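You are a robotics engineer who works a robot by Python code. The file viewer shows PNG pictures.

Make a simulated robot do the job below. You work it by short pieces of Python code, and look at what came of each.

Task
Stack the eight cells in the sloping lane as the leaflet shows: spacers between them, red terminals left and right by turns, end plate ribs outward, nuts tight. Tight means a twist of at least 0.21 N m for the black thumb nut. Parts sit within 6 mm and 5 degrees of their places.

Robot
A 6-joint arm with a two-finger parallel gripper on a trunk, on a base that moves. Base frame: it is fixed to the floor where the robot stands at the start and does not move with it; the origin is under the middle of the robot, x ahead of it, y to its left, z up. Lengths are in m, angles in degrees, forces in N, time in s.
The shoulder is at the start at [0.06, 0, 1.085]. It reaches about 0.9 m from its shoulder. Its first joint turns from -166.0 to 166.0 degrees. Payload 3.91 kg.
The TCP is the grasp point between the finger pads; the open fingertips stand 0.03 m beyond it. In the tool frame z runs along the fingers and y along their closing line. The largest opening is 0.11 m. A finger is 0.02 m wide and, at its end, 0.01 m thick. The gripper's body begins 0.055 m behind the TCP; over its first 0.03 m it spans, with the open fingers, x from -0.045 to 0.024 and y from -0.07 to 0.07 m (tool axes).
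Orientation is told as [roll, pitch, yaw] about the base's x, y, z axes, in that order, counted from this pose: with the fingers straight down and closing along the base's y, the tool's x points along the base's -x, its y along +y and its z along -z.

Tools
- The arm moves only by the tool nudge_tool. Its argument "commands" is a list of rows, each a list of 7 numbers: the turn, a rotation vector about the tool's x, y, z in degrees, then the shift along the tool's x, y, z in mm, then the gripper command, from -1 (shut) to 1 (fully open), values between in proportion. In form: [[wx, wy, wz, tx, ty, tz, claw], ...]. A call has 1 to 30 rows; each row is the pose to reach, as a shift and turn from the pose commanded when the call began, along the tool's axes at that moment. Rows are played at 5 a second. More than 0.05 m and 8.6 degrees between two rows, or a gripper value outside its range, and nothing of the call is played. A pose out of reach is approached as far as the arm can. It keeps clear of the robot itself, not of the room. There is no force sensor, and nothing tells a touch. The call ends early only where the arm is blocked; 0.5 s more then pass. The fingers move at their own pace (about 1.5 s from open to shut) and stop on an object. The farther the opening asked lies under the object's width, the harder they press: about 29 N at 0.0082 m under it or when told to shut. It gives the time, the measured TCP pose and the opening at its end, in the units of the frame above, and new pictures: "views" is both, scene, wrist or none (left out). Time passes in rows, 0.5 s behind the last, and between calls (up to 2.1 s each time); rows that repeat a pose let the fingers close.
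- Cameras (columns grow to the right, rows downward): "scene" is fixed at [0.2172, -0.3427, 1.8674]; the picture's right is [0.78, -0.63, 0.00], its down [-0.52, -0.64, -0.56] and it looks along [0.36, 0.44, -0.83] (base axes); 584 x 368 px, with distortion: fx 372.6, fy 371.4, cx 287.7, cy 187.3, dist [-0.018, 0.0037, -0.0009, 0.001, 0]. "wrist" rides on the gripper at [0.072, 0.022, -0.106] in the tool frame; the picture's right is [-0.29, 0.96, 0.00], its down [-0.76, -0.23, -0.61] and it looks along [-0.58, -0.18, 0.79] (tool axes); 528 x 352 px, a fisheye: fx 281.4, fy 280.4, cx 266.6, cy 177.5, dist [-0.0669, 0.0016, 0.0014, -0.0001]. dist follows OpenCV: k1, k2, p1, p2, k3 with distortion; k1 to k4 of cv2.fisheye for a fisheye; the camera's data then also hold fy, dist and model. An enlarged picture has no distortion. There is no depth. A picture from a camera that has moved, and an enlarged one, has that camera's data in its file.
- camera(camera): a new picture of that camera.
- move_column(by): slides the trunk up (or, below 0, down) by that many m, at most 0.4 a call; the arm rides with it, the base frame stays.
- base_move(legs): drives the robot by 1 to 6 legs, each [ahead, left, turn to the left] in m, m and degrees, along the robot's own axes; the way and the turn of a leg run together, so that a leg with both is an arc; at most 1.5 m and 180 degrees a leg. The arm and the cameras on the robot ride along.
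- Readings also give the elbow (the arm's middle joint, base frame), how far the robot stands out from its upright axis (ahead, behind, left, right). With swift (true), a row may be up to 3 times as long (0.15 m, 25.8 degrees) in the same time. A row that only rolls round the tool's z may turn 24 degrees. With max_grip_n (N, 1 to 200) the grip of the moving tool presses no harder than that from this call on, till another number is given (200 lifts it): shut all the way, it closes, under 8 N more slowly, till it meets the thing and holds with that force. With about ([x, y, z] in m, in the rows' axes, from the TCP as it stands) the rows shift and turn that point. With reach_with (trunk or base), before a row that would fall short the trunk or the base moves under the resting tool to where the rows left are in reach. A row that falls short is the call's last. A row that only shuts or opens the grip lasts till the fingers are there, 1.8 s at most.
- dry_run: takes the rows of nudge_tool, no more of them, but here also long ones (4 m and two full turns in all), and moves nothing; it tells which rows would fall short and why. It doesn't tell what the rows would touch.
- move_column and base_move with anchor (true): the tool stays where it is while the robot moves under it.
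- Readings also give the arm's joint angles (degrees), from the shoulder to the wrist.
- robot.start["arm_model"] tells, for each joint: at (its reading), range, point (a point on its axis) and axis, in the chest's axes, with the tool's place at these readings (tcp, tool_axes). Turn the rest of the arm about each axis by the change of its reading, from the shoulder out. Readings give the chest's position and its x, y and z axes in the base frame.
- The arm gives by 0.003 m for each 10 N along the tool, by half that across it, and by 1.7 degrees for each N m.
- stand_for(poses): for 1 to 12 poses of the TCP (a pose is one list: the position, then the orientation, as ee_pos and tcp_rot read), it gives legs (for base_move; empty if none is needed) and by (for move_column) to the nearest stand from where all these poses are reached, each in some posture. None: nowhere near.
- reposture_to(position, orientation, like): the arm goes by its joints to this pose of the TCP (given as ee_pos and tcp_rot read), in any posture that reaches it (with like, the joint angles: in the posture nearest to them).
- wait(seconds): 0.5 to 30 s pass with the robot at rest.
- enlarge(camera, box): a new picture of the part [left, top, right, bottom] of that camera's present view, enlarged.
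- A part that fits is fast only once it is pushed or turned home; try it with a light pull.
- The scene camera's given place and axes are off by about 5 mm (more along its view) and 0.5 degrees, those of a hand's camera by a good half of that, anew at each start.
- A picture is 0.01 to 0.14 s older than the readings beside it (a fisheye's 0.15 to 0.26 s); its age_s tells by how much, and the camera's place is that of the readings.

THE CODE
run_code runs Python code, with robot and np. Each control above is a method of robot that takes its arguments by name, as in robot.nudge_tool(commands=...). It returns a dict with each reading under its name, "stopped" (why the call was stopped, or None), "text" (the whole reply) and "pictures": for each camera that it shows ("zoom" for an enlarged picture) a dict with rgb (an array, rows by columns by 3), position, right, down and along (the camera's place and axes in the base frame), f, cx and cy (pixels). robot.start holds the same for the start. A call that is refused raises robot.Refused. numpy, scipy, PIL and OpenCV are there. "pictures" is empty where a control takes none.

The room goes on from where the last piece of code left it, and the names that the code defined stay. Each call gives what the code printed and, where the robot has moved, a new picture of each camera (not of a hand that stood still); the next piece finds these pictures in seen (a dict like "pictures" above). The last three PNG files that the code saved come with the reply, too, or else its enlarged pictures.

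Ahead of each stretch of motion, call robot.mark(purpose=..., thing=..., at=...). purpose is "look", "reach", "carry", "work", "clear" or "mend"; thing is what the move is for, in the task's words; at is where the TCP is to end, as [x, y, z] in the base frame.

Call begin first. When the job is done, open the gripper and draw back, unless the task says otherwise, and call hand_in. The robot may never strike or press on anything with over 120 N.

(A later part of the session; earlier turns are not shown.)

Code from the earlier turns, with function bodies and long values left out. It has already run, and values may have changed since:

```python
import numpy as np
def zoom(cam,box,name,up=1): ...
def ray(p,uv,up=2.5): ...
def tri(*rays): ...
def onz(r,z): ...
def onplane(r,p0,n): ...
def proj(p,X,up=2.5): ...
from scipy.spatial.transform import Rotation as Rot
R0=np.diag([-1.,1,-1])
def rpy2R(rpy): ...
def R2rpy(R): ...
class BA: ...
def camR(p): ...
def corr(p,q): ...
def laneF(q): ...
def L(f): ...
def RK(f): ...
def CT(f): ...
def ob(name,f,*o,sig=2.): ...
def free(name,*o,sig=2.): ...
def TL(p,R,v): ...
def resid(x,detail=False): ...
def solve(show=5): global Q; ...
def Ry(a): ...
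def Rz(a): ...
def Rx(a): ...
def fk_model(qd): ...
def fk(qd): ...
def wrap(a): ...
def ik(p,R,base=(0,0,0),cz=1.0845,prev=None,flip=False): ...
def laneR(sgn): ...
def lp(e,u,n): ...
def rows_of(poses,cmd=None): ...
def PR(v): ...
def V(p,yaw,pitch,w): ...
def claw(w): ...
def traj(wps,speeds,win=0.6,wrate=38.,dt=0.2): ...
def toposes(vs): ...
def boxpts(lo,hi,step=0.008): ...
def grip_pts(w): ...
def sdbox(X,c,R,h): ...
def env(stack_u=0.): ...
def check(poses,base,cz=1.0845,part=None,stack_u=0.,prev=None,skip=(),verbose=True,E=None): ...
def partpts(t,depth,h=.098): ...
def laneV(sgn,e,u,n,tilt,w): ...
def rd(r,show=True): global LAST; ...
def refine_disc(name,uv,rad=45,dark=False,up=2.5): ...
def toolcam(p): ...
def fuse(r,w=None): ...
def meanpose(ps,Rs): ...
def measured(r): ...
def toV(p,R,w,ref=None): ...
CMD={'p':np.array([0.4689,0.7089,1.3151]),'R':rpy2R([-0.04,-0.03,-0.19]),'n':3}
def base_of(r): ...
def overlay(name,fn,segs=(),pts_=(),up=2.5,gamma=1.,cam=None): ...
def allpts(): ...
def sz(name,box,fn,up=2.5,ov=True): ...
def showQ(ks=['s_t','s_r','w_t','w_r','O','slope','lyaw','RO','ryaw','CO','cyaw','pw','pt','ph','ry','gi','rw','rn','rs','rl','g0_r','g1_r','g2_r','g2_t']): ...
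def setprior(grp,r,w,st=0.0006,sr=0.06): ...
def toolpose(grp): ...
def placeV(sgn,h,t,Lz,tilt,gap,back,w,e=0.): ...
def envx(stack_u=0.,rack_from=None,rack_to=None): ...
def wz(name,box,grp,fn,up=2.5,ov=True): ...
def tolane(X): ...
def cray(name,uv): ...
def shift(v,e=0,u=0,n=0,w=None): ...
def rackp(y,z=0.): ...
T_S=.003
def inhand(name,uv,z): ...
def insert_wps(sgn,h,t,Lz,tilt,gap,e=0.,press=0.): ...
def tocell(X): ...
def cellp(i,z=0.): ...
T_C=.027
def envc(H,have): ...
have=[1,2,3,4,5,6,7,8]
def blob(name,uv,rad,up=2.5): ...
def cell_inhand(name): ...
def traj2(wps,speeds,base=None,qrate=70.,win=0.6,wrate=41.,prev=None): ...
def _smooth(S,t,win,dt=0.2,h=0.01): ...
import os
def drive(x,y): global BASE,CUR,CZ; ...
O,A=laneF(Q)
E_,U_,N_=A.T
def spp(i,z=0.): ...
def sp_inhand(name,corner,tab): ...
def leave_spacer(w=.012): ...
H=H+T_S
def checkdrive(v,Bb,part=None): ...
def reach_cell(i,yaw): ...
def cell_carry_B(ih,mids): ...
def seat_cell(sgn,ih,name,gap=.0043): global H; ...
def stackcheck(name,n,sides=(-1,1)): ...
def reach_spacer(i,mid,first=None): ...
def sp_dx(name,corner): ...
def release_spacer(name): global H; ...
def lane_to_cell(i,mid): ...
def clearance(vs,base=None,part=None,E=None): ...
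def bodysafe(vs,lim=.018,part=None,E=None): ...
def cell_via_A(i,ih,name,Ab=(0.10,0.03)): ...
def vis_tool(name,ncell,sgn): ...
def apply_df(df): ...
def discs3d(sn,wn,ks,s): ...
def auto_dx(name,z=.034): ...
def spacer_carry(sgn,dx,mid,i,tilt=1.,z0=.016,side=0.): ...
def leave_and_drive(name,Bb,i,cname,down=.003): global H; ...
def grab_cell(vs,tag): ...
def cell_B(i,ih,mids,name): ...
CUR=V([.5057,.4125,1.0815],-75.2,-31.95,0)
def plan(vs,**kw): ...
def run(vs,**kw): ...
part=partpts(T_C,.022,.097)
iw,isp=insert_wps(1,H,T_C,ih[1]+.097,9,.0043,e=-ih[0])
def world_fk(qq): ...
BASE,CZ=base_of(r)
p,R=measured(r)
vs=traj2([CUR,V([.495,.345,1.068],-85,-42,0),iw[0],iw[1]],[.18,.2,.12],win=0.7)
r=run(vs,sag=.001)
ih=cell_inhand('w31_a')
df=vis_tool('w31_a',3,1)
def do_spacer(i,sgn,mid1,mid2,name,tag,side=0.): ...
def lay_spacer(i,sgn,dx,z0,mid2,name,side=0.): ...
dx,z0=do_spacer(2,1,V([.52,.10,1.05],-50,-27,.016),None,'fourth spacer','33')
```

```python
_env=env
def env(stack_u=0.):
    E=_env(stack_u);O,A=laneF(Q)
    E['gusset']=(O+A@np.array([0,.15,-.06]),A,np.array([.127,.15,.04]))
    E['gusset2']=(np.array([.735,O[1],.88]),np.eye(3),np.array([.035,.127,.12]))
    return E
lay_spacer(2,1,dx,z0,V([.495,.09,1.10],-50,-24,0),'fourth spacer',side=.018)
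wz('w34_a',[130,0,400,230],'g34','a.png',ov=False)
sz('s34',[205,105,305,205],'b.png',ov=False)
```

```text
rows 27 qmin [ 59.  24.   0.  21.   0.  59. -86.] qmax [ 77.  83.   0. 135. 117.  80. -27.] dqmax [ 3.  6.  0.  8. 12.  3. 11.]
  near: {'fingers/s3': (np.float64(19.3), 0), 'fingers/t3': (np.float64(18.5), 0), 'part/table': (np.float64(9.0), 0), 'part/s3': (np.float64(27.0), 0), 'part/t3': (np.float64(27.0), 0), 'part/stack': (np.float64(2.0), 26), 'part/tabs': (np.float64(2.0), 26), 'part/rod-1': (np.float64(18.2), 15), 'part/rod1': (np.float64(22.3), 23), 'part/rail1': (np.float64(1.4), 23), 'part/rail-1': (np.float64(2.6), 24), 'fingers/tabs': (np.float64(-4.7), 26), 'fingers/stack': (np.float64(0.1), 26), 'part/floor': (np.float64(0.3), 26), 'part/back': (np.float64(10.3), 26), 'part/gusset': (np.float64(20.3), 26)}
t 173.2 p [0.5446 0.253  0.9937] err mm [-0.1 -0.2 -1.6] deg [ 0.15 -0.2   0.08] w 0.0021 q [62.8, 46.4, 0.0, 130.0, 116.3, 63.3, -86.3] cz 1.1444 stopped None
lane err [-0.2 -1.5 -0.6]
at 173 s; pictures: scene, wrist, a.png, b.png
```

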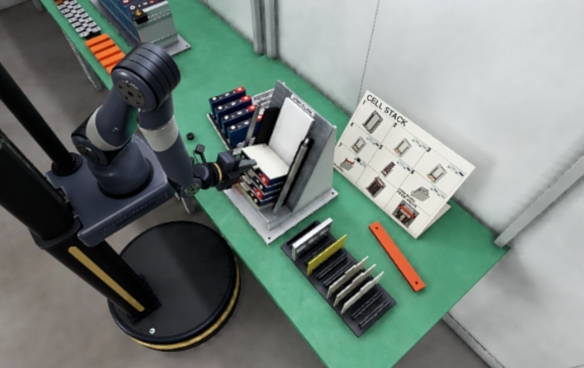

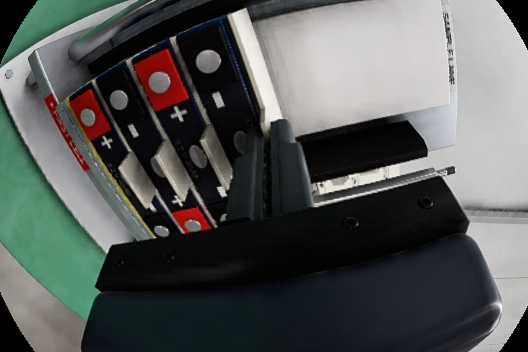

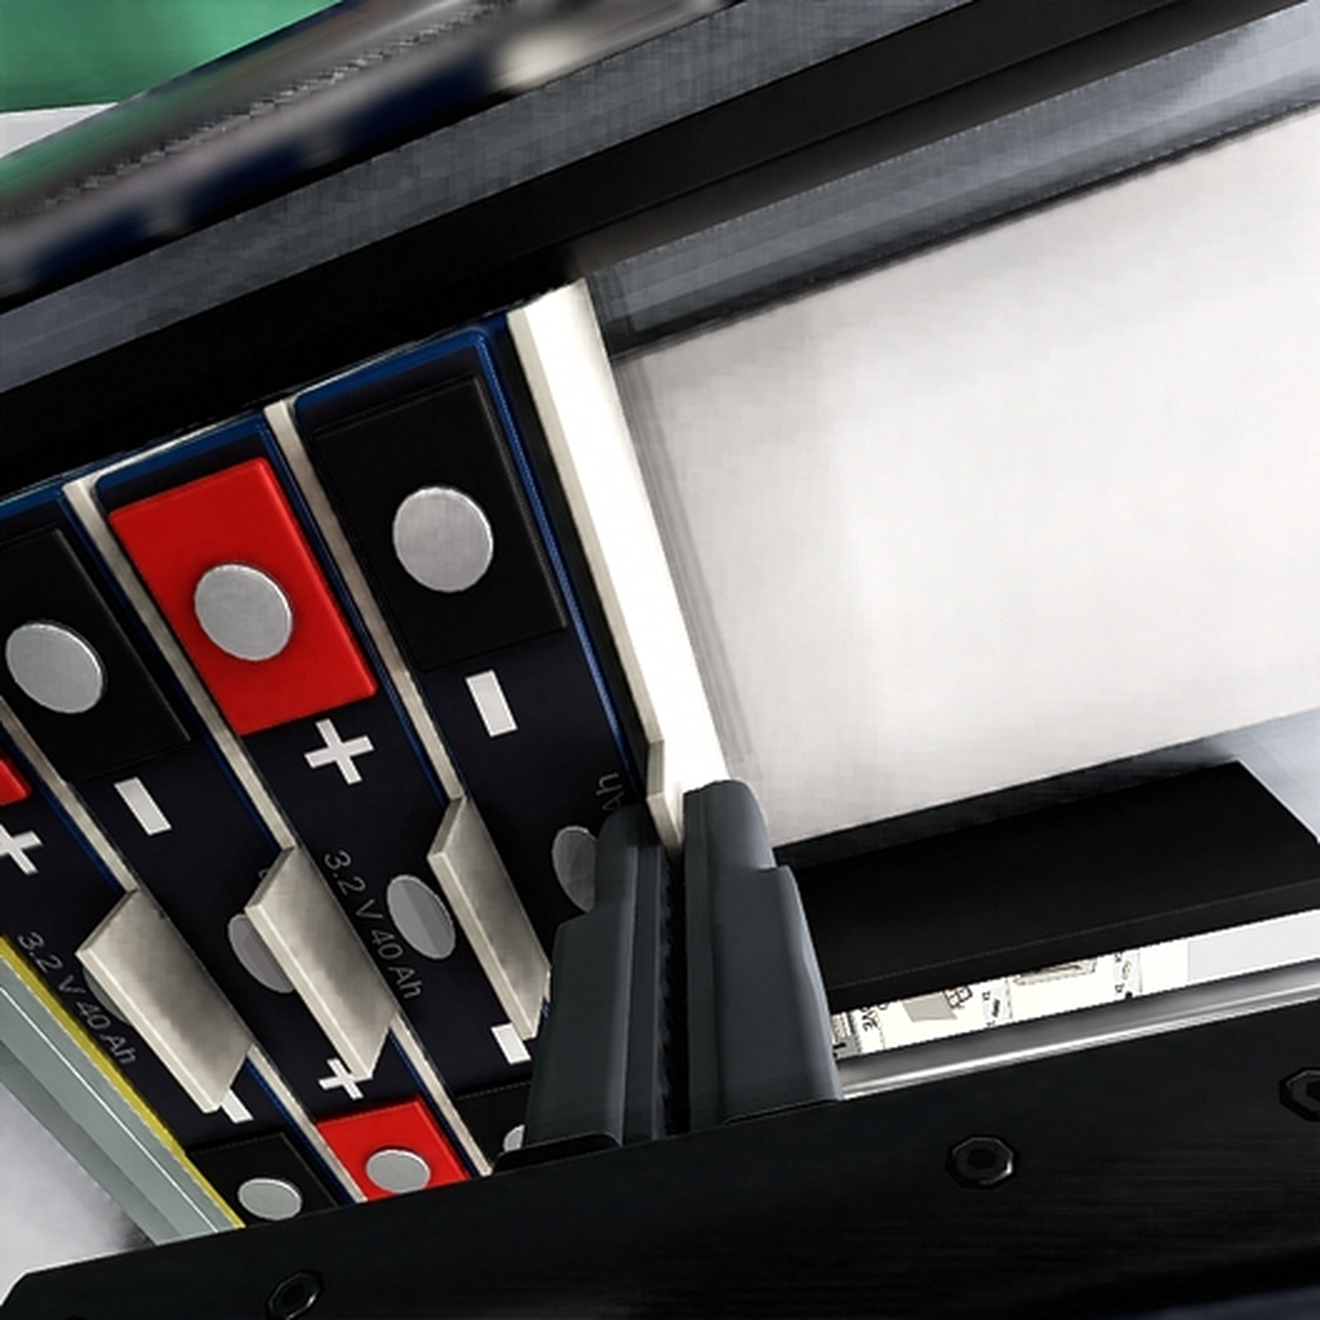

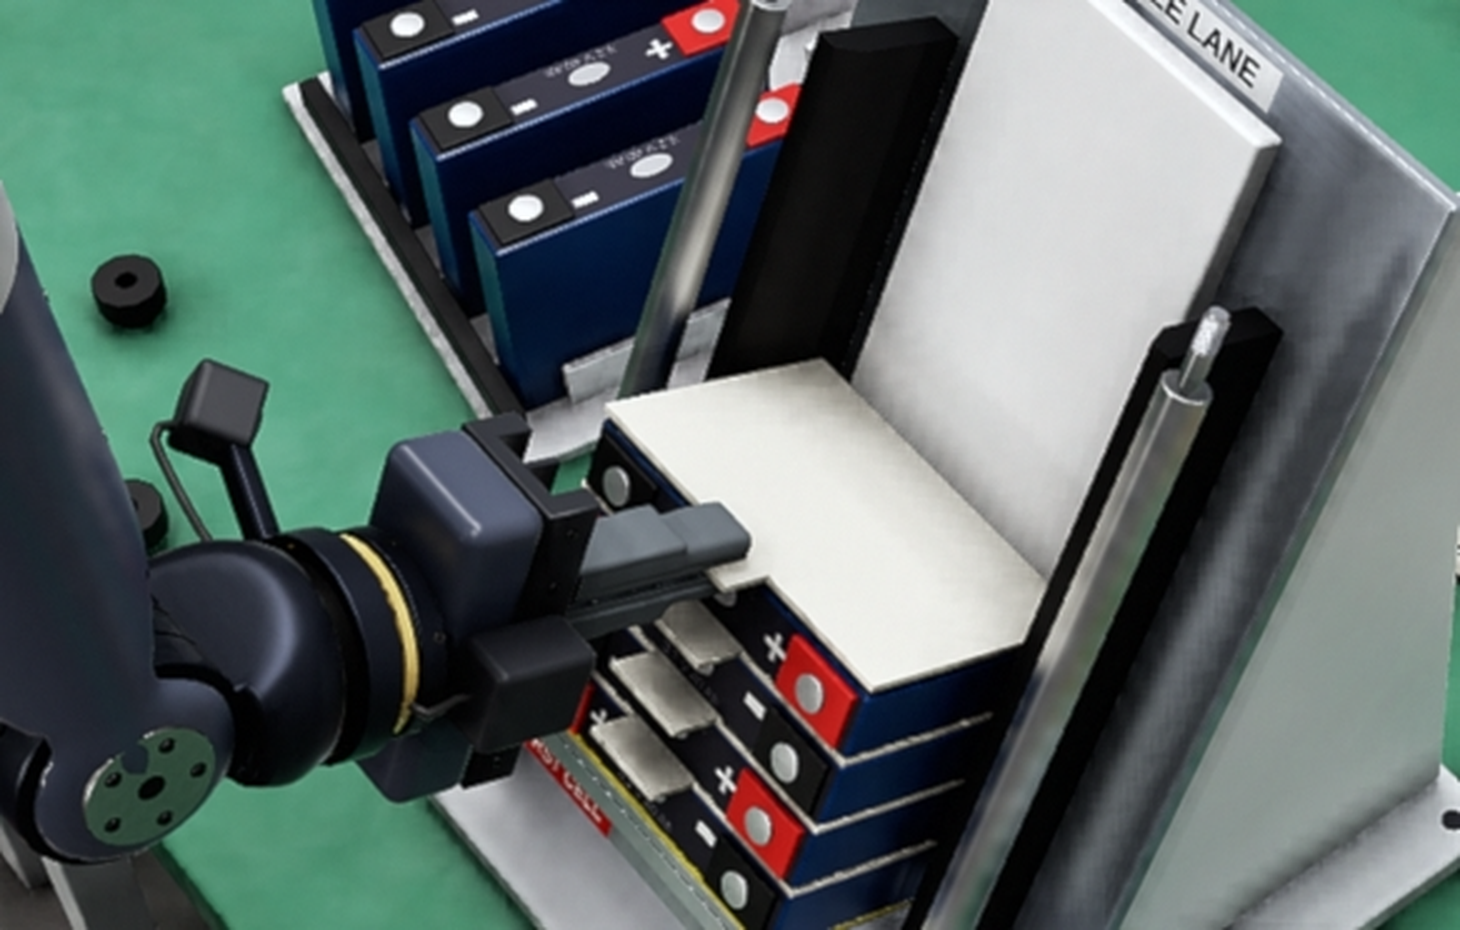

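```python
cy=Q['cyaw'];ly=Q['lyaw']
def sim(wps,speeds,base,prev,part=None,Hs=0.,hv=(),label=''):
    vs=traj2(wps,speeds,base=base,prev=prev,win=0.6)
    print(label,end=' ');qs=check(toposes(vs),base,CZ,prev=prev,part=part,E=envc(Hs,hv));return vs,qs
Rnut=np.stack([np.cross(E_,-U_),E_,-U_],1)
for Ab in [(0.15,0.17,0),(0.17,0.145,0),(0.19,0.125,0)]:
    print('==',Ab)
    for k,(p,R) in dict(c3=(cellp(3,.004),R0),c3up=(cellp(3,.125),R0),bar=([.785,-.181,.79],R0),nL=(lp(.105,.325,.0515),Rnut),nR=(lp(-.105,.325,.0515),Rnut),nut2=([.543,.661,.79],R0)).items():
        qq,D=ik(p,R,Ab,CZ);print('  ',k,round(D,3),None if qq is None else qq.round(0))
    for Hs,i,yaw in [(.1665,3,cy+180),(.1965,2,cy),(.2265,1,cy+180)]:
        g=V(cellp(i,.004),yaw,0,0);pv=ik(*PR(g),Ab,CZ)[0];p=g[:3]
        iw,isp=insert_wps(-1,Hs,T_C,.105,9,.0043)
        z=1.03+.9*(Hs-.045)
        try:
            vs,qs=sim([g,V(p+[0,0,.04],yaw,0,0),V(p+[-.01,0,.12],yaw,0,0),V([.54,.47,z-.03],(yaw+89)/2,8,0),V([.49+.3*(Hs-.1665),.33,z],89,35,0)]+iw,[.11,.2,.23,.23,.2]+isp,Ab,pv,partpts(T_C,.022,.097),Hs,[j for j in (1,2,3) if j<i],'cell %d'%i)
            print(qs[::4].round(0))
        except AssertionError as ex: print(ex)
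```

```text
72.   47.]
 [ -42.   42.    0.   69.   -5.   71.   24.]
 [ -47.   22.    0.   89.  -15.   68.    2.]
 [ -46.    3.    0.  112.  -32.   52.  -16.]
 [ -34.   -4.    0.  131.  -73.   27.    5.]
 [ -25.    9.    0.  135. -128.   28.   57.]
 [ -21.   21.    0.  131. -144.   32.   71.]]
cell 1 rows 29 qmin [ -42.   -7.    0.   53. -138.   22. -136.] qmax [-20.  71.   0. 132.   2.  65.  63.] dqmax [ 4.  7.  0.  7. 14.  8. 14.]
  near: {'part/table': (np.float64(8.4), 0), 'part/tabs': (np.float64(4.3), 28), 'part/rod1': (np.float64(22.9), 26), 'part/rod-1': (np.float64(22.9), 24), 'part/rail1': (np.float64(2.0), 26), 'part/rail-1': (np.float64(2.0), 24), 'part/stack': (np.float64(4.3), 28), 'fingers/tabs': (np.float64(19.5), 28), 'fingers/stack': (np.float64(19.5), 28), 'part/floor': (np.float64(-0.0), 28), 'part/back': (np.float64(10.0), 28), 'part/gusset': (np.float64(20.0), 28), 'part/gusset2': (np.float64(26.8), 28)}
[[ -34.   71.    0.   53.    0.   56. -136.]
 [ -34.   60.    0.   56.    0.   64. -135.]
 [ -39.   32.    0.   80.    1.   63. -103.]
 [ -40.    9.    0.  100.   -7.   53.  -69.]
 [ -40.   -6.    0.  118.  -37.   42.  -28.]
 [ -26.   -4.    0.  131.  -91.   22.   17.]
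 [ -21.   13.    0.  130. -131.   25.   57.]
 [ -20.   18.    0.  127. -138.   26.   63.]]
== (0.17, 0.145, 0)
   c3 0.688 [-43.  89.   0.  13.   0.  77.  43.]
   c3up 0.687 [-43.  79.   0.  14.   0.  87.  43.]
   bar 0.661 [ 30.  89.   0.  30.   0.  61. -30.]
   nL 0.613 [-21.  50.   0.  49.   9. 104.  22.]
   nR 0.573 [  0.  43.   0.  61.   0. 100.   1.]
   nut2 0.622 [-59.  82.   0.  46.   0.  52.  59.]
cell 3 rows 30 qmin [ -51.   -2.    0.   14. -140.   34. -126.] qmax [-30.  89.   0. 140.   1.  82.  76.] dqmax [ 3.  9.  0. 13. 14.  6. 14.]
  near: {'part/table': (np.float64(8.4), 0), 'part/c2': (np.float64(27.8), 4), 'part/stack': (np.float64(4.3), 29), 'part/rod1': (np.float64(22.9), 26), 'part/rod-1': (np.float64(22.9), 29), 'part/rail1': (np.float64(2.0), 26), 'part/rail-1': (np.float64(2.0), 29), 'part/tabs': (np.float64(4.3), 29), 'fingers/tabs': (np.float64(19.5), 29), 'fingers/stack': (np.float64(19.5), 29), 'part/floor': (np.float64(0.0), 29), 'part/back': (np.float64(10.0), 29), 'part/gusset2': (np.float64(11.1), 29), 'part/gusset': (np.float64(20.0), 29)}
[[ -43.   89.    0.   14.    0.   78. -126.]
 [ -44.   77.    0.   21.    0.   82. -126.]
 [ -45.   46.    0.   67.    1.   63. -104.]
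 [ -46.   18.    0.  100.   -6.   48.  -70.]
 [ -51.    1.    0.  120.  -36.   42.  -19.]
 [ -44.   -0.    0.  136.  -87.   34.   29.]
 [ -34.   19.    0.  138. -131.   40.   69.]
 [ -30.   27.    0.  134. -140.   41.   76.]]
cell 2 rows 30 qmin [ -53.   -5.    0.   38. -135.   32.  -13.] qmax [-28.  78.   0. 136.   0.  72.  68.] dqmax [ 3.  6.  0.  8. 14.  7. 13.]
  near: {'part/table': (np.float64(8.5), 0), 'part/c1': (np.float64(26.8), 4), 'part/rod1': (np.float64(22.9), 25), 'part/rod-1': (np.float64(22.9), 29), 'part/rail1': (np.float64(2.0), 25), 'part/rail-1': (np.float64(2.0), 29), 'part/stack': (np.float64(4.3), 29), 'part/tabs': (np.float64(4.3), 29), 'fingers/tabs': (np.float64(19.5), 29), 'fingers/stack': (np.float64(19.5), 29), 'part/floor': (np.float64(-0.0), 29), 'part/back': (np.float64(10.0), 29), 'part/gusset2': (np.float64(11.1), 29), 'part/gusset': (np.float64(20.0), 29)}
[[ -40.   78.    0.   38.    0.   64.   50.]
 [ -41.   66.    0.   42.   -0.   72.   50.]
 [ -45.   43.    0.   68.   -5.   71.   27.]
 [ -51.   23.    0.   88.  -15.   70.    6.]
 [ -52.    4.    0.  111.  -33.   55.  -10.]
 [ -42.   -4.    0.  132.  -75.   34.   13.]
 [ -32.   13.    0.  135. -124.   33.   58.]
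 [ -28.   21.    0.  132. -135.   35.   67.]]
cell 1 rows 28 qmin [ -48.   -7.    0.   53. -128.   28. -133.] qmax [-27.  71.   0. 133.   1.  64.  58.] dqmax [ 4.  7.  0.  7. 14.  7. 13.]
  near: {'part/table': (np.float64(8.4), 0), 'part/tabs': (np.float64(4.3), 27), 'part/rod1': (np.float64(22.9), 24), 'part/rod-1': (np.float64(22.9), 22), 'part/rail1': (np.float64(2.0), 24), 'part/rail-1': (np.float64(2.0), 22), 'part/stack': (np.float64(4.3), 27), 'fingers/tabs': (np.float64(19.5), 27), 'fingers/stack': (np.float64(19.5), 27), 'part/floor': (np.float64(-0.0), 27), 'part/back': (np.float64(10.0), 27), 'part/gusset': (np.float64(20.0), 27), 'part/gusset2': (np.float64(26.8), 27)}
[[ -37.   71.    0.   53.    0.   56. -133.]
 [ -37.   59.    0.   57.    0.   64. -132.]
 [ -43.   32.    0.   80.    1.   63.  -99.]
 [ -46.    9.    0.  100.   -9.   53.  -63.]
 [ -47.   -6.    0.  118.  -40.   47.  -19.]
 [ -34.   -1.    0.  132.  -94.   29.   26.]
 [ -28.   14.    0.  130. -124.   29.   54.]]
== (0.19, 0.125, 0)
   c3 0.688 [-46.  89.   0.  14.   0.  77.  46.]
   c3up 0.687 [-46.  79.   0.  14.   0.  87.  46.]
   bar 0.634 [ 30.  84.   0.  41.   0.  55. -30.]
   nL 0.602 [-23.  48.   0.  52.  10. 102.  24.]
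   nR 0.555 [-2. 40.  0. 66.  1. 98.  3.]
   nut2 0.629 [-61.  83.   0.  43.   0.  54.  61.]
cell 3 rows 29 qmin [ -58.   -1.    0.   14. -132.   40. -124.] qmax [-37.  89.   0. 140.   1.  82.  74.] dqmax [ 3.  9.  0. 13. 14.  6. 14.]
  near: {'part/table': (np.float64(8.5), 0), 'part/c2': (np.float64(27.6), 4), 'part/stack': (np.float64(4.3), 28), 'part/rod1': (np.float64(22.9), 25), 'part/rod-1': (np.float64(22.9), 28), 'part/rail1': (np.float64(2.0), 25), 'part/rail-1': (np.float64(2.0), 28), 'part/tabs': (np.float64(4.3), 28), 'fingers/tabs': (np.float64(19.5), 28), 'fingers/stack': (np.float64(19.5), 28), 'part/floor': (np.float64(0.0), 28), 'part/back': (np.float64(10.0), 28), 'part/gusset2': (np.float64(11.1), 28), 'part/gusset': (np.float64(20.0), 28)}
[[ -46.   89.    0.   14.    0.   77. -124.]
 [ -46.   77.    0.   21.    0.   82. -123.]
 [ -48.   45.    0.   68.    1.   62. -100.]
 [ -51.   18.    0.  100.   -7.   48.  -64.]
 [ -58.    1.    0.  120.  -39.   45.  -10.]
 [ -51.    2.    0.  138.  -91.   40.   38.]
 [ -40.   22.    0.  137. -126.   43.   70.]
 [ -37.   27.    0.  135. -132.   43.   74.]]
cell 2 rows 30 qmin [ -58.   -4.    0.   39. -127.   37.   -7.] qmax [-35.  77.   0. 137.   0.  72.  65.] dqmax [ 3.  6.  0.  7. 14.  5. 12.]
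  near: {'part/table': (np.float64(8.4), 0), 'part/c1': (np.float64(27.3), 4), 'part/tabs': (np.float64(4.3), 29), 'part/rod1': (np.float64(22.9), 26), 'part/rod-1': (np.float64(22.9), 29), 'part/rail1': (np.float64(2.0), 26), 'part/rail-1': (np.float64(2.0), 29), 'part/stack': (np.float64(4.3), 29), 'fingers/tabs': (np.float64(19.5), 29), 'fingers/stack': (np.float64(19.5), 29), 'part/floor': (np.float64(-0.0), 29), 'part/back': (np.float64(10.0), 29), 'part/gusset2': (np.float64(11.1), 29), 'part/gusset': (np.float64(20.0), 29)}
[[ -43.   77.    0.   39.    0.   64.   53.]
 [ -43.   66.    0.   42.   -0.   71.   53.]
 [ -48.   44.    0.   67.   -4.   71.   31.]
 [ -55.   24.    0.   86.  -14.   71.   10.]
 [ -58.    7.    0.  108.  -32.   59.   -4.]
 [ -51.   -4.    0.  131.  -71.   40.   15.]
 [ -40.   13.    0.  136. -115.   37.   55.]
 [ -35.   21.    0.  133. -126.   38.   65.]]
cell 1 rows 28 qmin [ -55.   -7.    0.   54. -119.   33. -130.] qmax [-33.  70.   0. 133.   1.  64.  54.] dqmax [ 4.  7.  0.  7. 14.  5. 12.]
  near: {'part/table': (np.float64(8.4), 0), 'part/tabs': (np.float64(4.3), 27), 'part/rod1': (np.float64(22.9), 25), 'part/rod-1': (np.float64(22.9), 26), 'part/rail1': (np.float64(2.0), 25), 'part/rail-1': (np.float64(2.0), 26), 'part/stack': (np.float64(4.3), 27), 'fingers/tabs': (np.float64(19.5), 27), 'fingers/stack': (np.float64(19.5), 27), 'part/floor': (np.float64(-0.0), 27), 'part/back': (np.float64(10.0), 27), 'part/gusset': (np.float64(20.0), 27), 'part/gusset2': (np.float64(26.8), 27)}
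[[ -40.   70.    0.   54.    0.   55. -130.]
 [ -40.   59.    0.   57.    0.   63. -129.]
 [ -46.   33.    0.   79.    1.   63.  -97.]
 [ -50.   10.    0.   99.  -10.   55.  -59.]
 [ -55.   -4.    0.  116.  -39.   52.  -15.]
 [ -42.   -1.    0.  133.  -89.   35.   26.]
 [ -35.   13.    0.  131. -116.   33.   51.]]
at 173 s; pictures: none, as the robot has not moved
```

```python
def emulate(qs):
    q0=np.array(LAST['joint angles'],float);mid=np.array([0,15,0,110,0,50,0.])
    seq=[q0+(mid-q0)*s for s in (.2,.4,.6,.8,1)]+[mid+(qs[0]-mid)*s for s in (.33,.66)]+list(qs[np.unique(np.linspace(0,len(qs)-1,22).round().astype(int))])
    return robot.dry_run(commands=rows_of([(*world_fk(s),-1) for s in seq]))['text']
A2=(0.195,0.135,0)
Hs=.1365;iw,isp=insert_wps(-1,Hs,T_C,.105,9,.0043)
TA=V([.515,.245,1.115],ly+90,0,0)
vs,qs=sim([TA]+iw,[.15]+isp,A2,ik(*PR(TA),A2,CZ)[0],partpts(T_C,.022,.097),Hs,[1,2,3],'cell5');print(emulate(qs))
Hs=.1635;iw,isp=insert_wps(-1,Hs,T_S,.131,1,.002);g=V(spp(5,.016),Q['ryaw'],0,0);p=g[:3]
vs,qs=sim([g,V(p+[0,0,.04],g[3],0,0),V(p+[-.03,0,.13],g[3],0,0),V([.52,.05,1.12],50,22,0)]+iw,[.13,.22,.23,.23]+isp,A2,ik(*PR(g),A2,CZ)[0],partpts(T_S,-.004,.097),Hs,[1,2,3],'sp5');print(emulate(qs));print(qs[::3].round())
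```

```text
cell5 rows 19 qmin [ -51.   -4.    0.  114. -138.   30.  -66.] qmax [-23.  34.   0. 144.  -0.  60.  84.] dqmax [ 4.  8.  0.  5. 13.  8. 14.]
  near: {'part/tabs': (np.float64(4.3), 18), 'part/stack': (np.float64(4.3), 18), 'part/rod1': (np.float64(22.9), 15), 'part/rod-1': (np.float64(22.9), 12), 'part/rail1': (np.float64(2.0), 15), 'part/rail-1': (np.float64(2.0), 17), 'fingers/tabs': (np.float64(19.5), 18), 'fingers/stack': (np.float64(19.5), 18), 'part/floor': (np.float64(0.0), 18), 'part/back': (np.float64(10.0), 18), 'part/gusset': (np.float64(20.0), 18), 'part/gusset2': (np.float64(23.4), 18)}
Traceback (most recent call last):
  File "code84", line 9, in <module>
    vs,qs=sim([TA]+iw,[.15]+isp,A2,ik(*PR(TA),A2,CZ)[0],partpts(T_C,.022,.097),Hs,[1,2,3],'cell5');print(emulate(qs))
                                                                                                         ~~~~~~~^^^^
  File "code84", line 5, in emulate
    return robot.dry_run(commands=rows_of([(*world_fk(s),-1) for s in seq]))['text']
           ~~~~~~~~~~~~~^^^^^^^^^^^^^^^^^^^^^^^^^^^^^^^^^^^^^^^^^^^^^^^^^^^^
Refused: row 16 goes too far
at 173 s; pictures: scene, wrist
```

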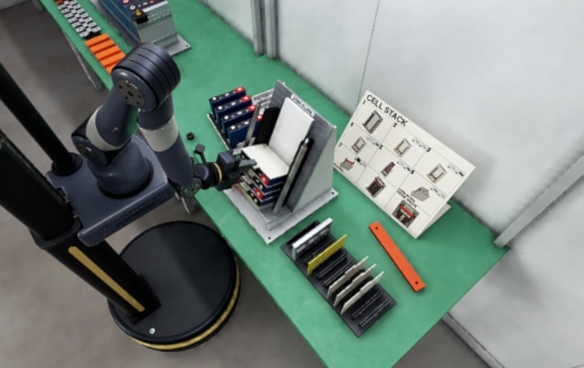

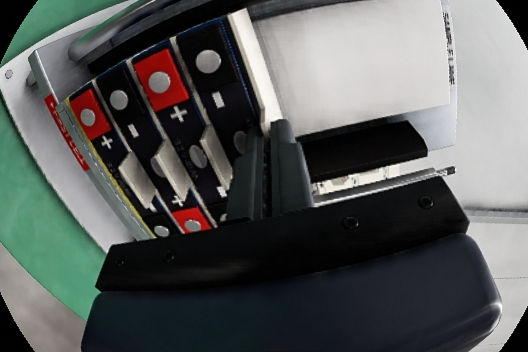

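```python
def rows_of(poses,cmd=None):
    c=cmd or CMD;out=[];prev=np.zeros(3)
    for p,R,g in poses:
        rv=np.degrees(Rot.from_matrix(c['R'].T@R).as_rotvec());n=np.linalg.norm(rv)
        if n>1e-6:
            rv=min([rv+k*360*rv/n for k in(-1,0,1)],key=lambda a:np.linalg.norm(a-prev))
        prev=rv
        out.append([float(v) for v in np.r_[rv,1000*c['R'].T@(np.array(p)-c['p']),g]])
    return out
def tryem(qs):
    try: print(emulate(qs))
    except Exception as ex: print('refused',ex)
tryem(qs)
Hs=.1635;iw,isp=insert_wps(-1,Hs,T_S,.131,1,.002);g=V(spp(5,.016),Q['ryaw'],0,0);p=g[:3]
vs,qs=sim([g,V(p+[0,0,.04],g[3],0,0),V(p+[-.03,0,.13],g[3],0,0),V([.52,.05,1.12],50,22,0)]+iw,[.13,.22,.23,.23]+isp,A2,ik(*PR(g),A2,CZ)[0],partpts(T_S,-.004,.097),Hs,[1,2,3],'sp5');tryem(qs);print(qs[::3].round())
```

```text
every row is in reach
sp5 rows 28 qmin [ -63.  -12.    0.   83. -134.   34.  -53.] qmax [ 47.  55.   0. 148.   0.  66.  91.] dqmax [10. 10.  0.  7. 12.  6. 14.]
  near: {'fingers/rack': (np.float64(-12.3), 0), 'part/table': (np.float64(8.7), 0), 'part/rack': (np.float64(-57.4), 2), 'part/rod-1': (np.float64(11.8), 13), 'part/rail-1': (np.float64(2.0), 24), 'part/stack': (np.float64(2.0), 27), 'part/rod1': (np.float64(22.9), 22), 'part/rail1': (np.float64(2.0), 27), 'part/tabs': (np.float64(2.0), 27), 'fingers/tabs': (np.float64(-4.7), 27), 'fingers/stack': (np.float64(0.2), 27), 'part/floor': (np.float64(-0.0), 27), 'part/back': (np.float64(10.0), 27), 'part/gusset': (np.float64(20.0), 27), 'part/gusset2': (np.float64(23.0), 27)}
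would fall short: row 21, 22, 23, 24, 25, 26, 27, 28, 29 (row 21: the arm would meet the robot's body; short by 0.014 m and 4.0 degrees; another posture of the arm reaches the last pose; with reach_with the robot looks for a place from which the rows are in reach)
[[  45.   55.    0.   83.    0.   42.  -45.]
 [  47.   45.    0.   85.   -0.   50.  -46.]
 [  41.   26.    0.  101.   -5.   48.  -51.]
 [  25.    7.    0.  119.  -12.   42.  -52.]
 [  -1.  -10.    0.  131.  -27.   37.  -37.]
 [ -28.  -12.    0.  141.  -61.   36.    5.]
 [ -55.   -1.    0.  147.  -91.   48.   48.]
 [ -59.   26.    0.  147. -117.   61.   83.]
 [ -49.   37.    0.  144. -131.   65.   91.]
 [ -46.   39.    0.  142. -134.   66.   91.]]
at 173 s; pictures: scene, wrist
```

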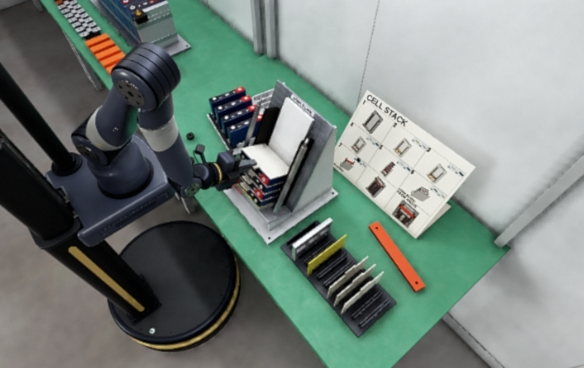

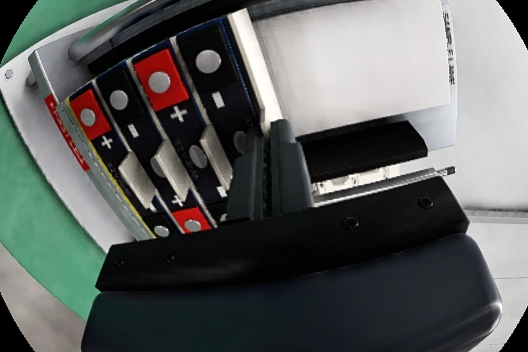

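```python
def insert_wps2(sgn,h,t,Lz,tilt,gap,e=0.,press=0.,extra=12):
    return [placeV(sgn,h,t,Lz,tilt+extra,.04,.085,0,e),placeV(sgn,h,t,Lz,tilt+extra*.6,gap+.012,.05,0,e),placeV(sgn,h,t,Lz,tilt+extra*.15,gap+.003,.015,0,e),placeV(sgn,h,t,Lz,tilt,gap,-press,0,e)],[.13,.075,.04]
import io,contextlib
for A2 in [(0.195,0.135,0),(0.18,0.14,0),(0.17,0.148,0),(0.195,0.125,0)]:
  for extra in (0,12):
    for Hs in (.1635,.2235):
        iw,isp=insert_wps2(-1,Hs,T_S,.131,1,.002,extra=extra)
        with contextlib.redirect_stdout(io.StringIO()):
            vs,qs=sim([g,V(p+[0,0,.04],g[3],0,0),V(p+[-.03,0,.13],g[3],0,0),V([.52,.05,1.12+.8*(Hs-.1635)],50,18,0)]+iw,[.13,.22,.23,.23]+isp,A2,ik(*PR(g),A2,CZ)[0],None,Hs,[1,2,3],'sp5')
        print(A2,extra,Hs,'c3 D',round(ik(cellp(3,.004),R0,A2,CZ)[1],3),'J4max',qs[:,3].max().round(),'J2min',qs[:,1].min().round(),emulate(qs)[:110])
```

```text
(0.195, 0.135, 0) 0 0.1635 c3 D 0.677 J4max 148.0 J2min -12.0 would fall short: row 22, 23, 24, 25, 26, 27, 28, 29 (row 22: the arm would meet the robot's body; short by 0.
(0.195, 0.135, 0) 0 0.2235 c3 D 0.677 J4max 143.0 J2min -18.0 every row is in reach
(0.195, 0.135, 0) 12 0.1635 c3 D 0.677 J4max 145.0 J2min -12.0 would fall short: row 24, 25, 26, 27, 28, 29 (row 24: the arm would meet the robot's body; short by 0.012 m an
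(0.195, 0.135, 0) 12 0.2235 c3 D 0.677 J4max 140.0 J2min -17.0 every row is in reach
(0.18, 0.14, 0) 0 0.1635 c3 D 0.684 J4max 147.0 J2min -9.0 would fall short: row 22, 23, 24, 25, 26, 27, 28, 29 (row 22: the arm would meet the robot's body; short by 0.
(0.18, 0.14, 0) 0 0.2235 c3 D 0.684 J4max 142.0 J2min -15.0 every row is in reach
(0.18, 0.14, 0) 12 0.1635 c3 D 0.684 J4max 144.0 J2min -9.0 every row is in reach
(0.18, 0.14, 0) 12 0.2235 c3 D 0.684 J4max 139.0 J2min -14.0 every row is in reach
(0.17, 0.148, 0) 0 0.1635 c3 D 0.686 J4max 148.0 J2min -8.0 would fall short: row 22, 23, 24, 25, 26, 27, 28, 29 (row 22: the arm would meet the robot's body; short by 0.
(0.17, 0.148, 0) 0 0.2235 c3 D 0.686 J4max 142.0 J2min -14.0 every row is in reach
(0.17, 0.148, 0) 12 0.1635 c3 D 0.686 J4max 143.0 J2min -8.0 every row is in reach
(0.17, 0.148, 0) 12 0.2235 c3 D 0.686 J4max 138.0 J2min -13.0 every row is in reach
(0.195, 0.125, 0) 0 0.1635 c3 D 0.685 J4max 147.0 J2min -11.0 would fall short: row 22, 23, 24, 25, 26, 27, 28, 29 (row 22: the arm would meet the robot's body; short by 0.
(0.195, 0.125, 0) 0 0.2235 c3 D 0.685 J4max 142.0 J2min -17.0 every row is in reach
(0.195, 0.125, 0) 12 0.1635 c3 D 0.685 J4max 143.0 J2min -11.0 every row is in reach
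(0.195, 0.125, 0) 12 0.2235 c3 D 0.685 J4max 139.0 J2min -16.0 every row is in reach
at 173 s; pictures: scene, wrist
```

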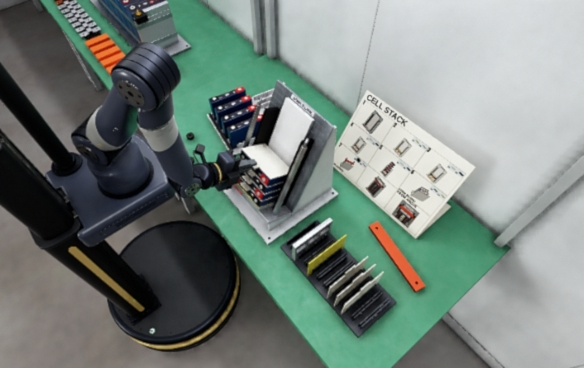

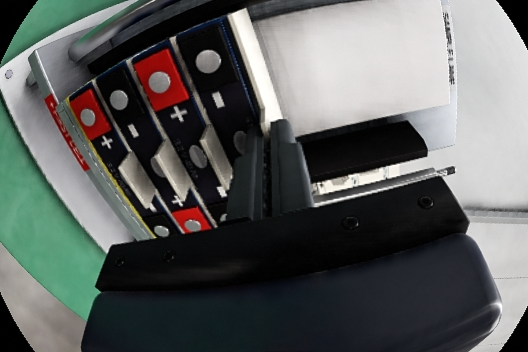

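```python
def lane_to_cell(i,mids,yaw=None,first=None):
    yaw=Q['cyaw'] if yaw is None else yaw;gp=cellp(i,.004);wo=.04;sg=np.sign(CUR[3]-yaw)
    d=mids[-1][:3]-gp;d[2]=0;d*=.03/np.linalg.norm(d)
    first=shift(CUR,u=.015,n=.015,w=.016) if first is None else first
    vs=traj2([CUR,first]+mids+[V(gp+d+[0,0,.09],yaw+3*sg,0,wo),V(gp+[0,0,.045],yaw,0,wo),V(gp,yaw,0,wo)],[.13]+[.23]*len(mids)+[.23,.16,.08])
    qs=plan(vs,E=envc(H,have));bodysafe(vs)
    c=vs[-1].copy();c[5]=0
    return vs+[vs[-1],c],gp
release_spacer('fourth spacer')
vs,gp=lane_to_cell(4,[V([.545,.45,1.04],-55,-28,.04)])
robot.mark(purpose='reach',thing='fifth cell',at=[float(v) for v in gp])
ih=grab_cell(vs,'35')
sz('s35',[205,105,305,205],'c.png',ov=False)
```

```text
t 174.5 p [0.5165 0.2534 1.0047] err mm [-0.  -0.1 -1.1] deg [ 0.13 -0.18  0.1 ] w 0.0118 q [69.2, 43.8, 0.0, 132.4, 109.8, 63.6, -86.0] cz 1.1444 stopped None
rows 22 qmin [-23.  13.   0.  71.  -0.  28. -85.] qmax [ 70.  63.   0. 136. 110.  63.  35.] dqmax [ 9.  6.  0. 10. 11.  6. 14.]
  near: {'fingers/tabs': (np.float64(15.9), 0), 'fingers/c3': (np.float64(10.6), 21), 'fingers/c4': (np.float64(6.5), 18)}
t 180.3 p [0.7387 0.673  0.8719] err mm [ 1.2 -0.1 -1.1] deg [ 0.09 -0.23 -0.3 ] w 0.0269 q [-23.1, 63.2, 0.0, 71.6, 0.0, 44.8, 33.5] cz 1.1455 stopped None
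in hand: dx 0.7  top z 7.6  dy -0.3 res [ 0.8 -0.3 -1.1  0.4] areas 12203 5711 [545.8 533.8] [689.9 925.3]
at 180 s; pictures: scene, wrist, c.png
```

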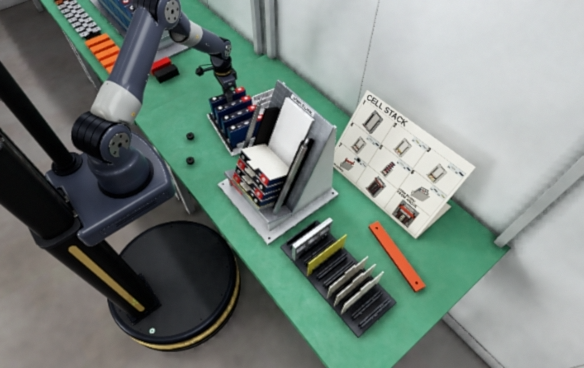

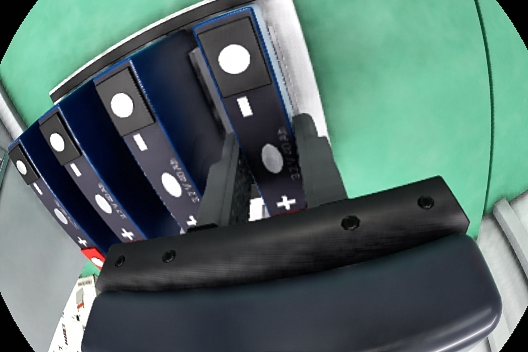

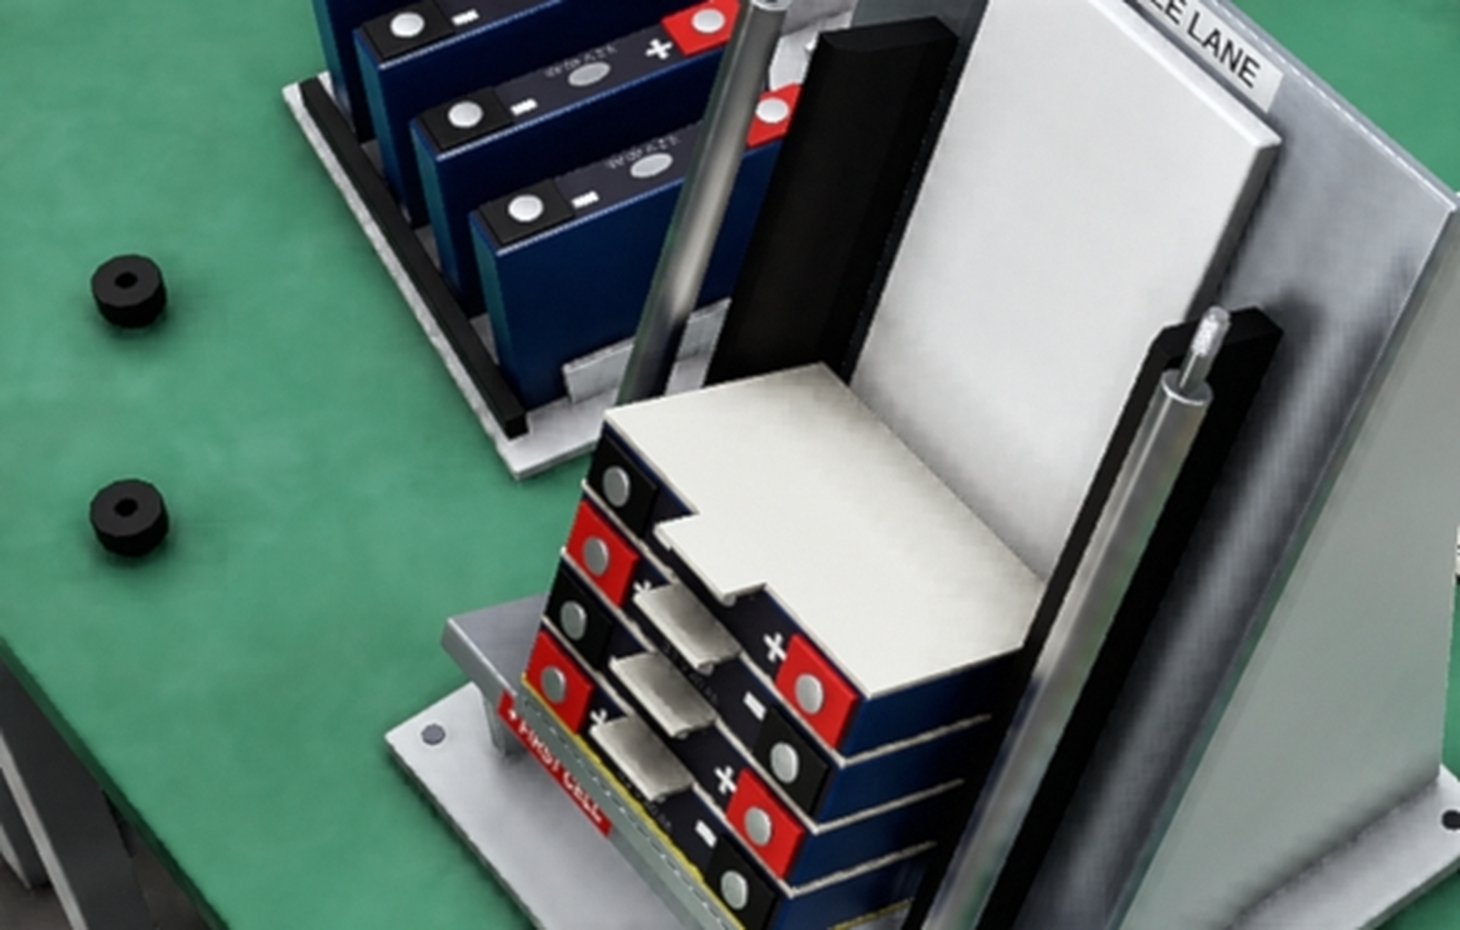

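```python
A2=(0.183,0.135)
have.remove(4);part=partpts(T_C,.022,.097)
leg=np.array([A2[0]-BASE[0],A2[1]-BASE[1],0])
TA=np.array([.515,.245,1.115]);p=CUR[:3].copy()
vs=traj2([CUR,V(p+[0,0,.04],cy,0,0),V(p+[-.003,0,.118],cy,0,0),V(p+[-.03,-.005,.15],cy+12,0,0),V(TA-leg,ly+90,0,0)],[.11,.2,.22,.23],win=0.7)
plan(vs,part=part,E=envc(H,have));bodysafe(vs,part=part)
assert checkdrive(vs[-1],A2,part)>.025
iw,isp=insert_wps(-1,H,T_C,ih[1]+.097,9,.0043,e=ih[0])
robot.mark(purpose='carry',thing='fifth cell',at=[float(v) for v in iw[-1][:3]])
r=run(vs,sag=.001);assert r['width']>.026
r=drive(*A2);assert r['width']>.026 and not r['stopped']
w0=placeV(-1,H,T_C,ih[1]+.097,19,.04,.08,0,ih[0])
vs=traj2([CUR,w0,iw[1]],[.15,.12],win=0.7,wrate=38)
plan(vs,part=part,E=envc(H,have));bodysafe(vs,part=part)
run(vs,sag=.001)
wz('w36_a',[130,0,400,230],'g36','a.png');ih=cell_inhand('w36_a');df=vis_tool('w36_a',4,-1)
```

```text
rows 20 qmin [-24.   7.   0.  72.   0.  45. -67.] qmax [-22.  63.   0. 112.   0.  61.  33.] dqmax [0. 4. 0. 4. 0. 4. 8.]
  near: {'part/table': (np.float64(7.9), 0), 'part/c3': (np.float64(29.8), 4)}
drive clearance (np.float64(0.035982091966462466), 'tabs', np.float64(0.69))
t 184.8 p [0.5227 0.5746 1.1139] err mm [-0.4 -0.8 -1.1] deg [-0.07 -0.11 -0.25] w 0.0269 q [-22.2, 6.9, 0.0, 112.5, -0.1, 60.4, -66.7] cz 1.1463 stopped None
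t 187.1 base [0.1849 0.1329 0.0917] tcp [0.5154 0.2437 1.1137] vs carried [-0.9 -0.7 -1.2] rot [-0.09 -0.14 -0.29] stopped None
rows 15 qmin [ -45.   -0.    0.  112. -126.   27.  -67.] qmax [-22.  24.   0. 142.  -0.  60.  76.] dqmax [ 3.  6.  0.  4. 13.  8. 15.]
  near: {'part/tabs': (np.float64(15.8), 4), 'part/stack': (np.float64(16.2), 14), 'part/rod1': (np.float64(22.2), 12), 'part/rod-1': (np.float64(23.6), 13), 'part/rail1': (np.float64(8.6), 14), 'part/rail-1': (np.float64(8.9), 14)}
t 190.3 p [0.5405 0.2533 1.0433] err mm [ 0.5  0.  -1.5] deg [ 0.1   0.74 -0.18] w 0.0269 q [-44.3, 23.7, 0.0, 141.4, -125.5, 46.4, 75.5] cz 1.1447 stopped None
in hand: dx 0.9  top z 7.8  dy -0.4 res [ 0.8 -0.3 -1.   0.4] areas 12523 5659 [544.4 531. ] [688.7 923.2]
   3 -0.054 [ 2.  -3.8] 0.93 True
   3 0 [-11.7  -4.7] 1.48 False
   3 0.054 [ -0.1 -10.3] 0.95 True
   4 -0.054 [6.8 0. ] 0.9 True
   4 0 [ 4.3 -6. ] 0.92 True
   4 0.054 [ 2.6 -7.9] 0.94 True
true [  0.5 183.1 156.9] cmd [  0.7 182.4 155.1] diff [-0.2  0.7  1.9] res [ 0.3  2.   1.6  2.4 -1.6 -3.   0.3 -0.5 -0.1  0.9  3.7]
at 190 s; pictures: scene, wrist, a.png
```

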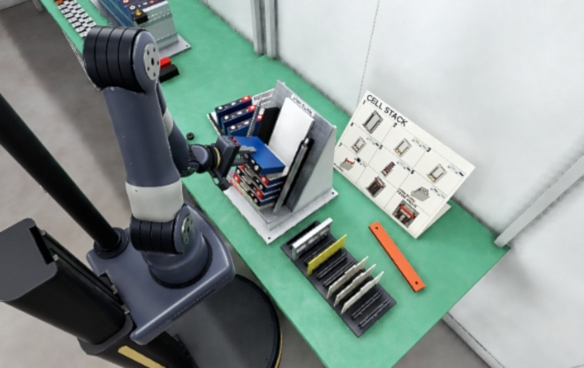

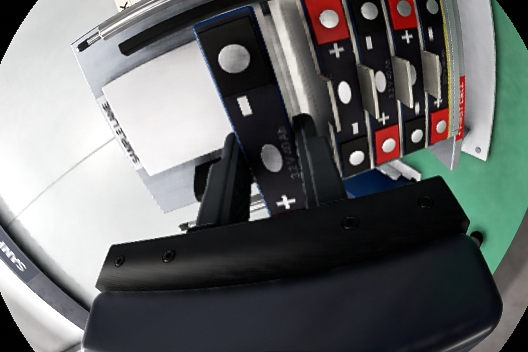

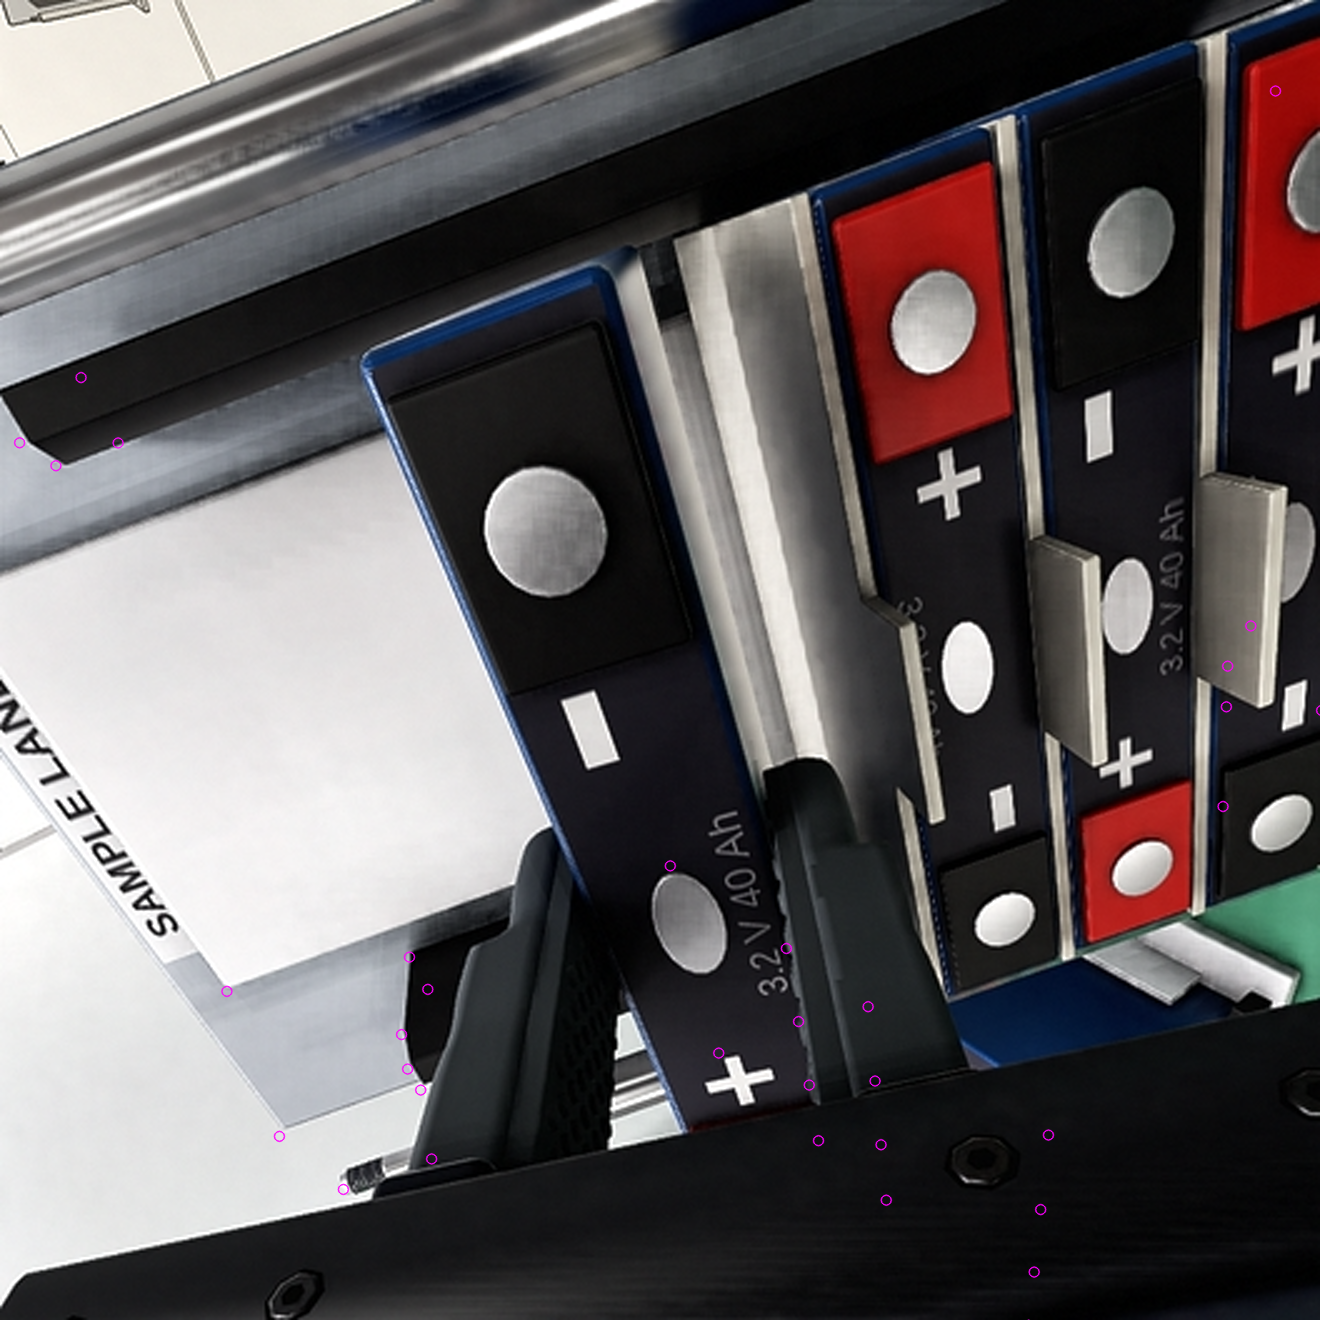

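```python
CMD['p']=CMD['p']+A@np.array([-.0002,.0005,.001])
def seat_cell(sgn,ih,name,gap=.0043):
    global H
    iw,isp=insert_wps(sgn,H,T_C,ih[1]+.097,9,gap,e=-sgn*ih[0],press=0.)
    v1=traj([CUR,iw[2],iw[3]],[.075,.04],win=0.5)
    o=shift(iw[3],u=.0003,w=.032);end=shift(o,n=.036)
    v2=[o,o]+traj([o,shift(o,n=.027),end],[.035,.06],win=0.4)
    t=robot.dry_run(commands=rows_of(toposes(v1+v2)))['text'];assert t.startswith('every'),t
    r=run(v1,free=False)
    p,R=measured(r);err=tolane(p)-tolane(CUR[:3]);print('lane err',err.round(1))
    assert abs(err[2])<3 and abs(err[0])<3 and r['width']>.026
    robot.mark(purpose='clear',thing=name,at=[float(v) for v in end[:3]])
    r=run(v2);H+=T_C
seat_cell(-1,ih,'fifth cell')
wz('w37_a',[130,0,400,230],'g37','a.png',ov=False)
sz('s37',[205,100,305,200],'c.png',ov=False);discs3d('s37','w37_a',[2,3,4],-1)
```

```text
t 191.8 p [0.58   0.2521 1.0118] err mm [-0.6 -0.9 -1.7] deg [0.26 0.69 0.04] w 0.0269 q [-36.1, 34.2, 0.0, 136.4, -138.7, 48.8, 82.9] cz 1.1447 stopped None
lane err [-0.9 -1.7 -0.1]
t 194.2 p [0.5482 0.2529 1.0272] err mm [ 0.3 -0.5 -1.3] deg [-0.06 -0.05 -0.42] w 0.0318 q [-43.0, 29.8, 0.0, 140.5, -130.5, 50.2, 81.2] cz 1.1447 stopped None
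cell 3 [-54.4  89.3 102.7] [np.float64(0.5), np.float64(0.5)] wrist only [-54.6  88.4 102. ]
cell 4 [-53.7 119.3 102.6] [np.float64(0.4), np.float64(0.4)] wrist only [-53.9 118.8 102. ]
cell 5 [-54.2 149.4 102.7] [np.float64(0.3), np.float64(0.3)] wrist only [-54.3 149.1 102. ]
at 194 s; pictures: scene, wrist, a.png, c.png
```

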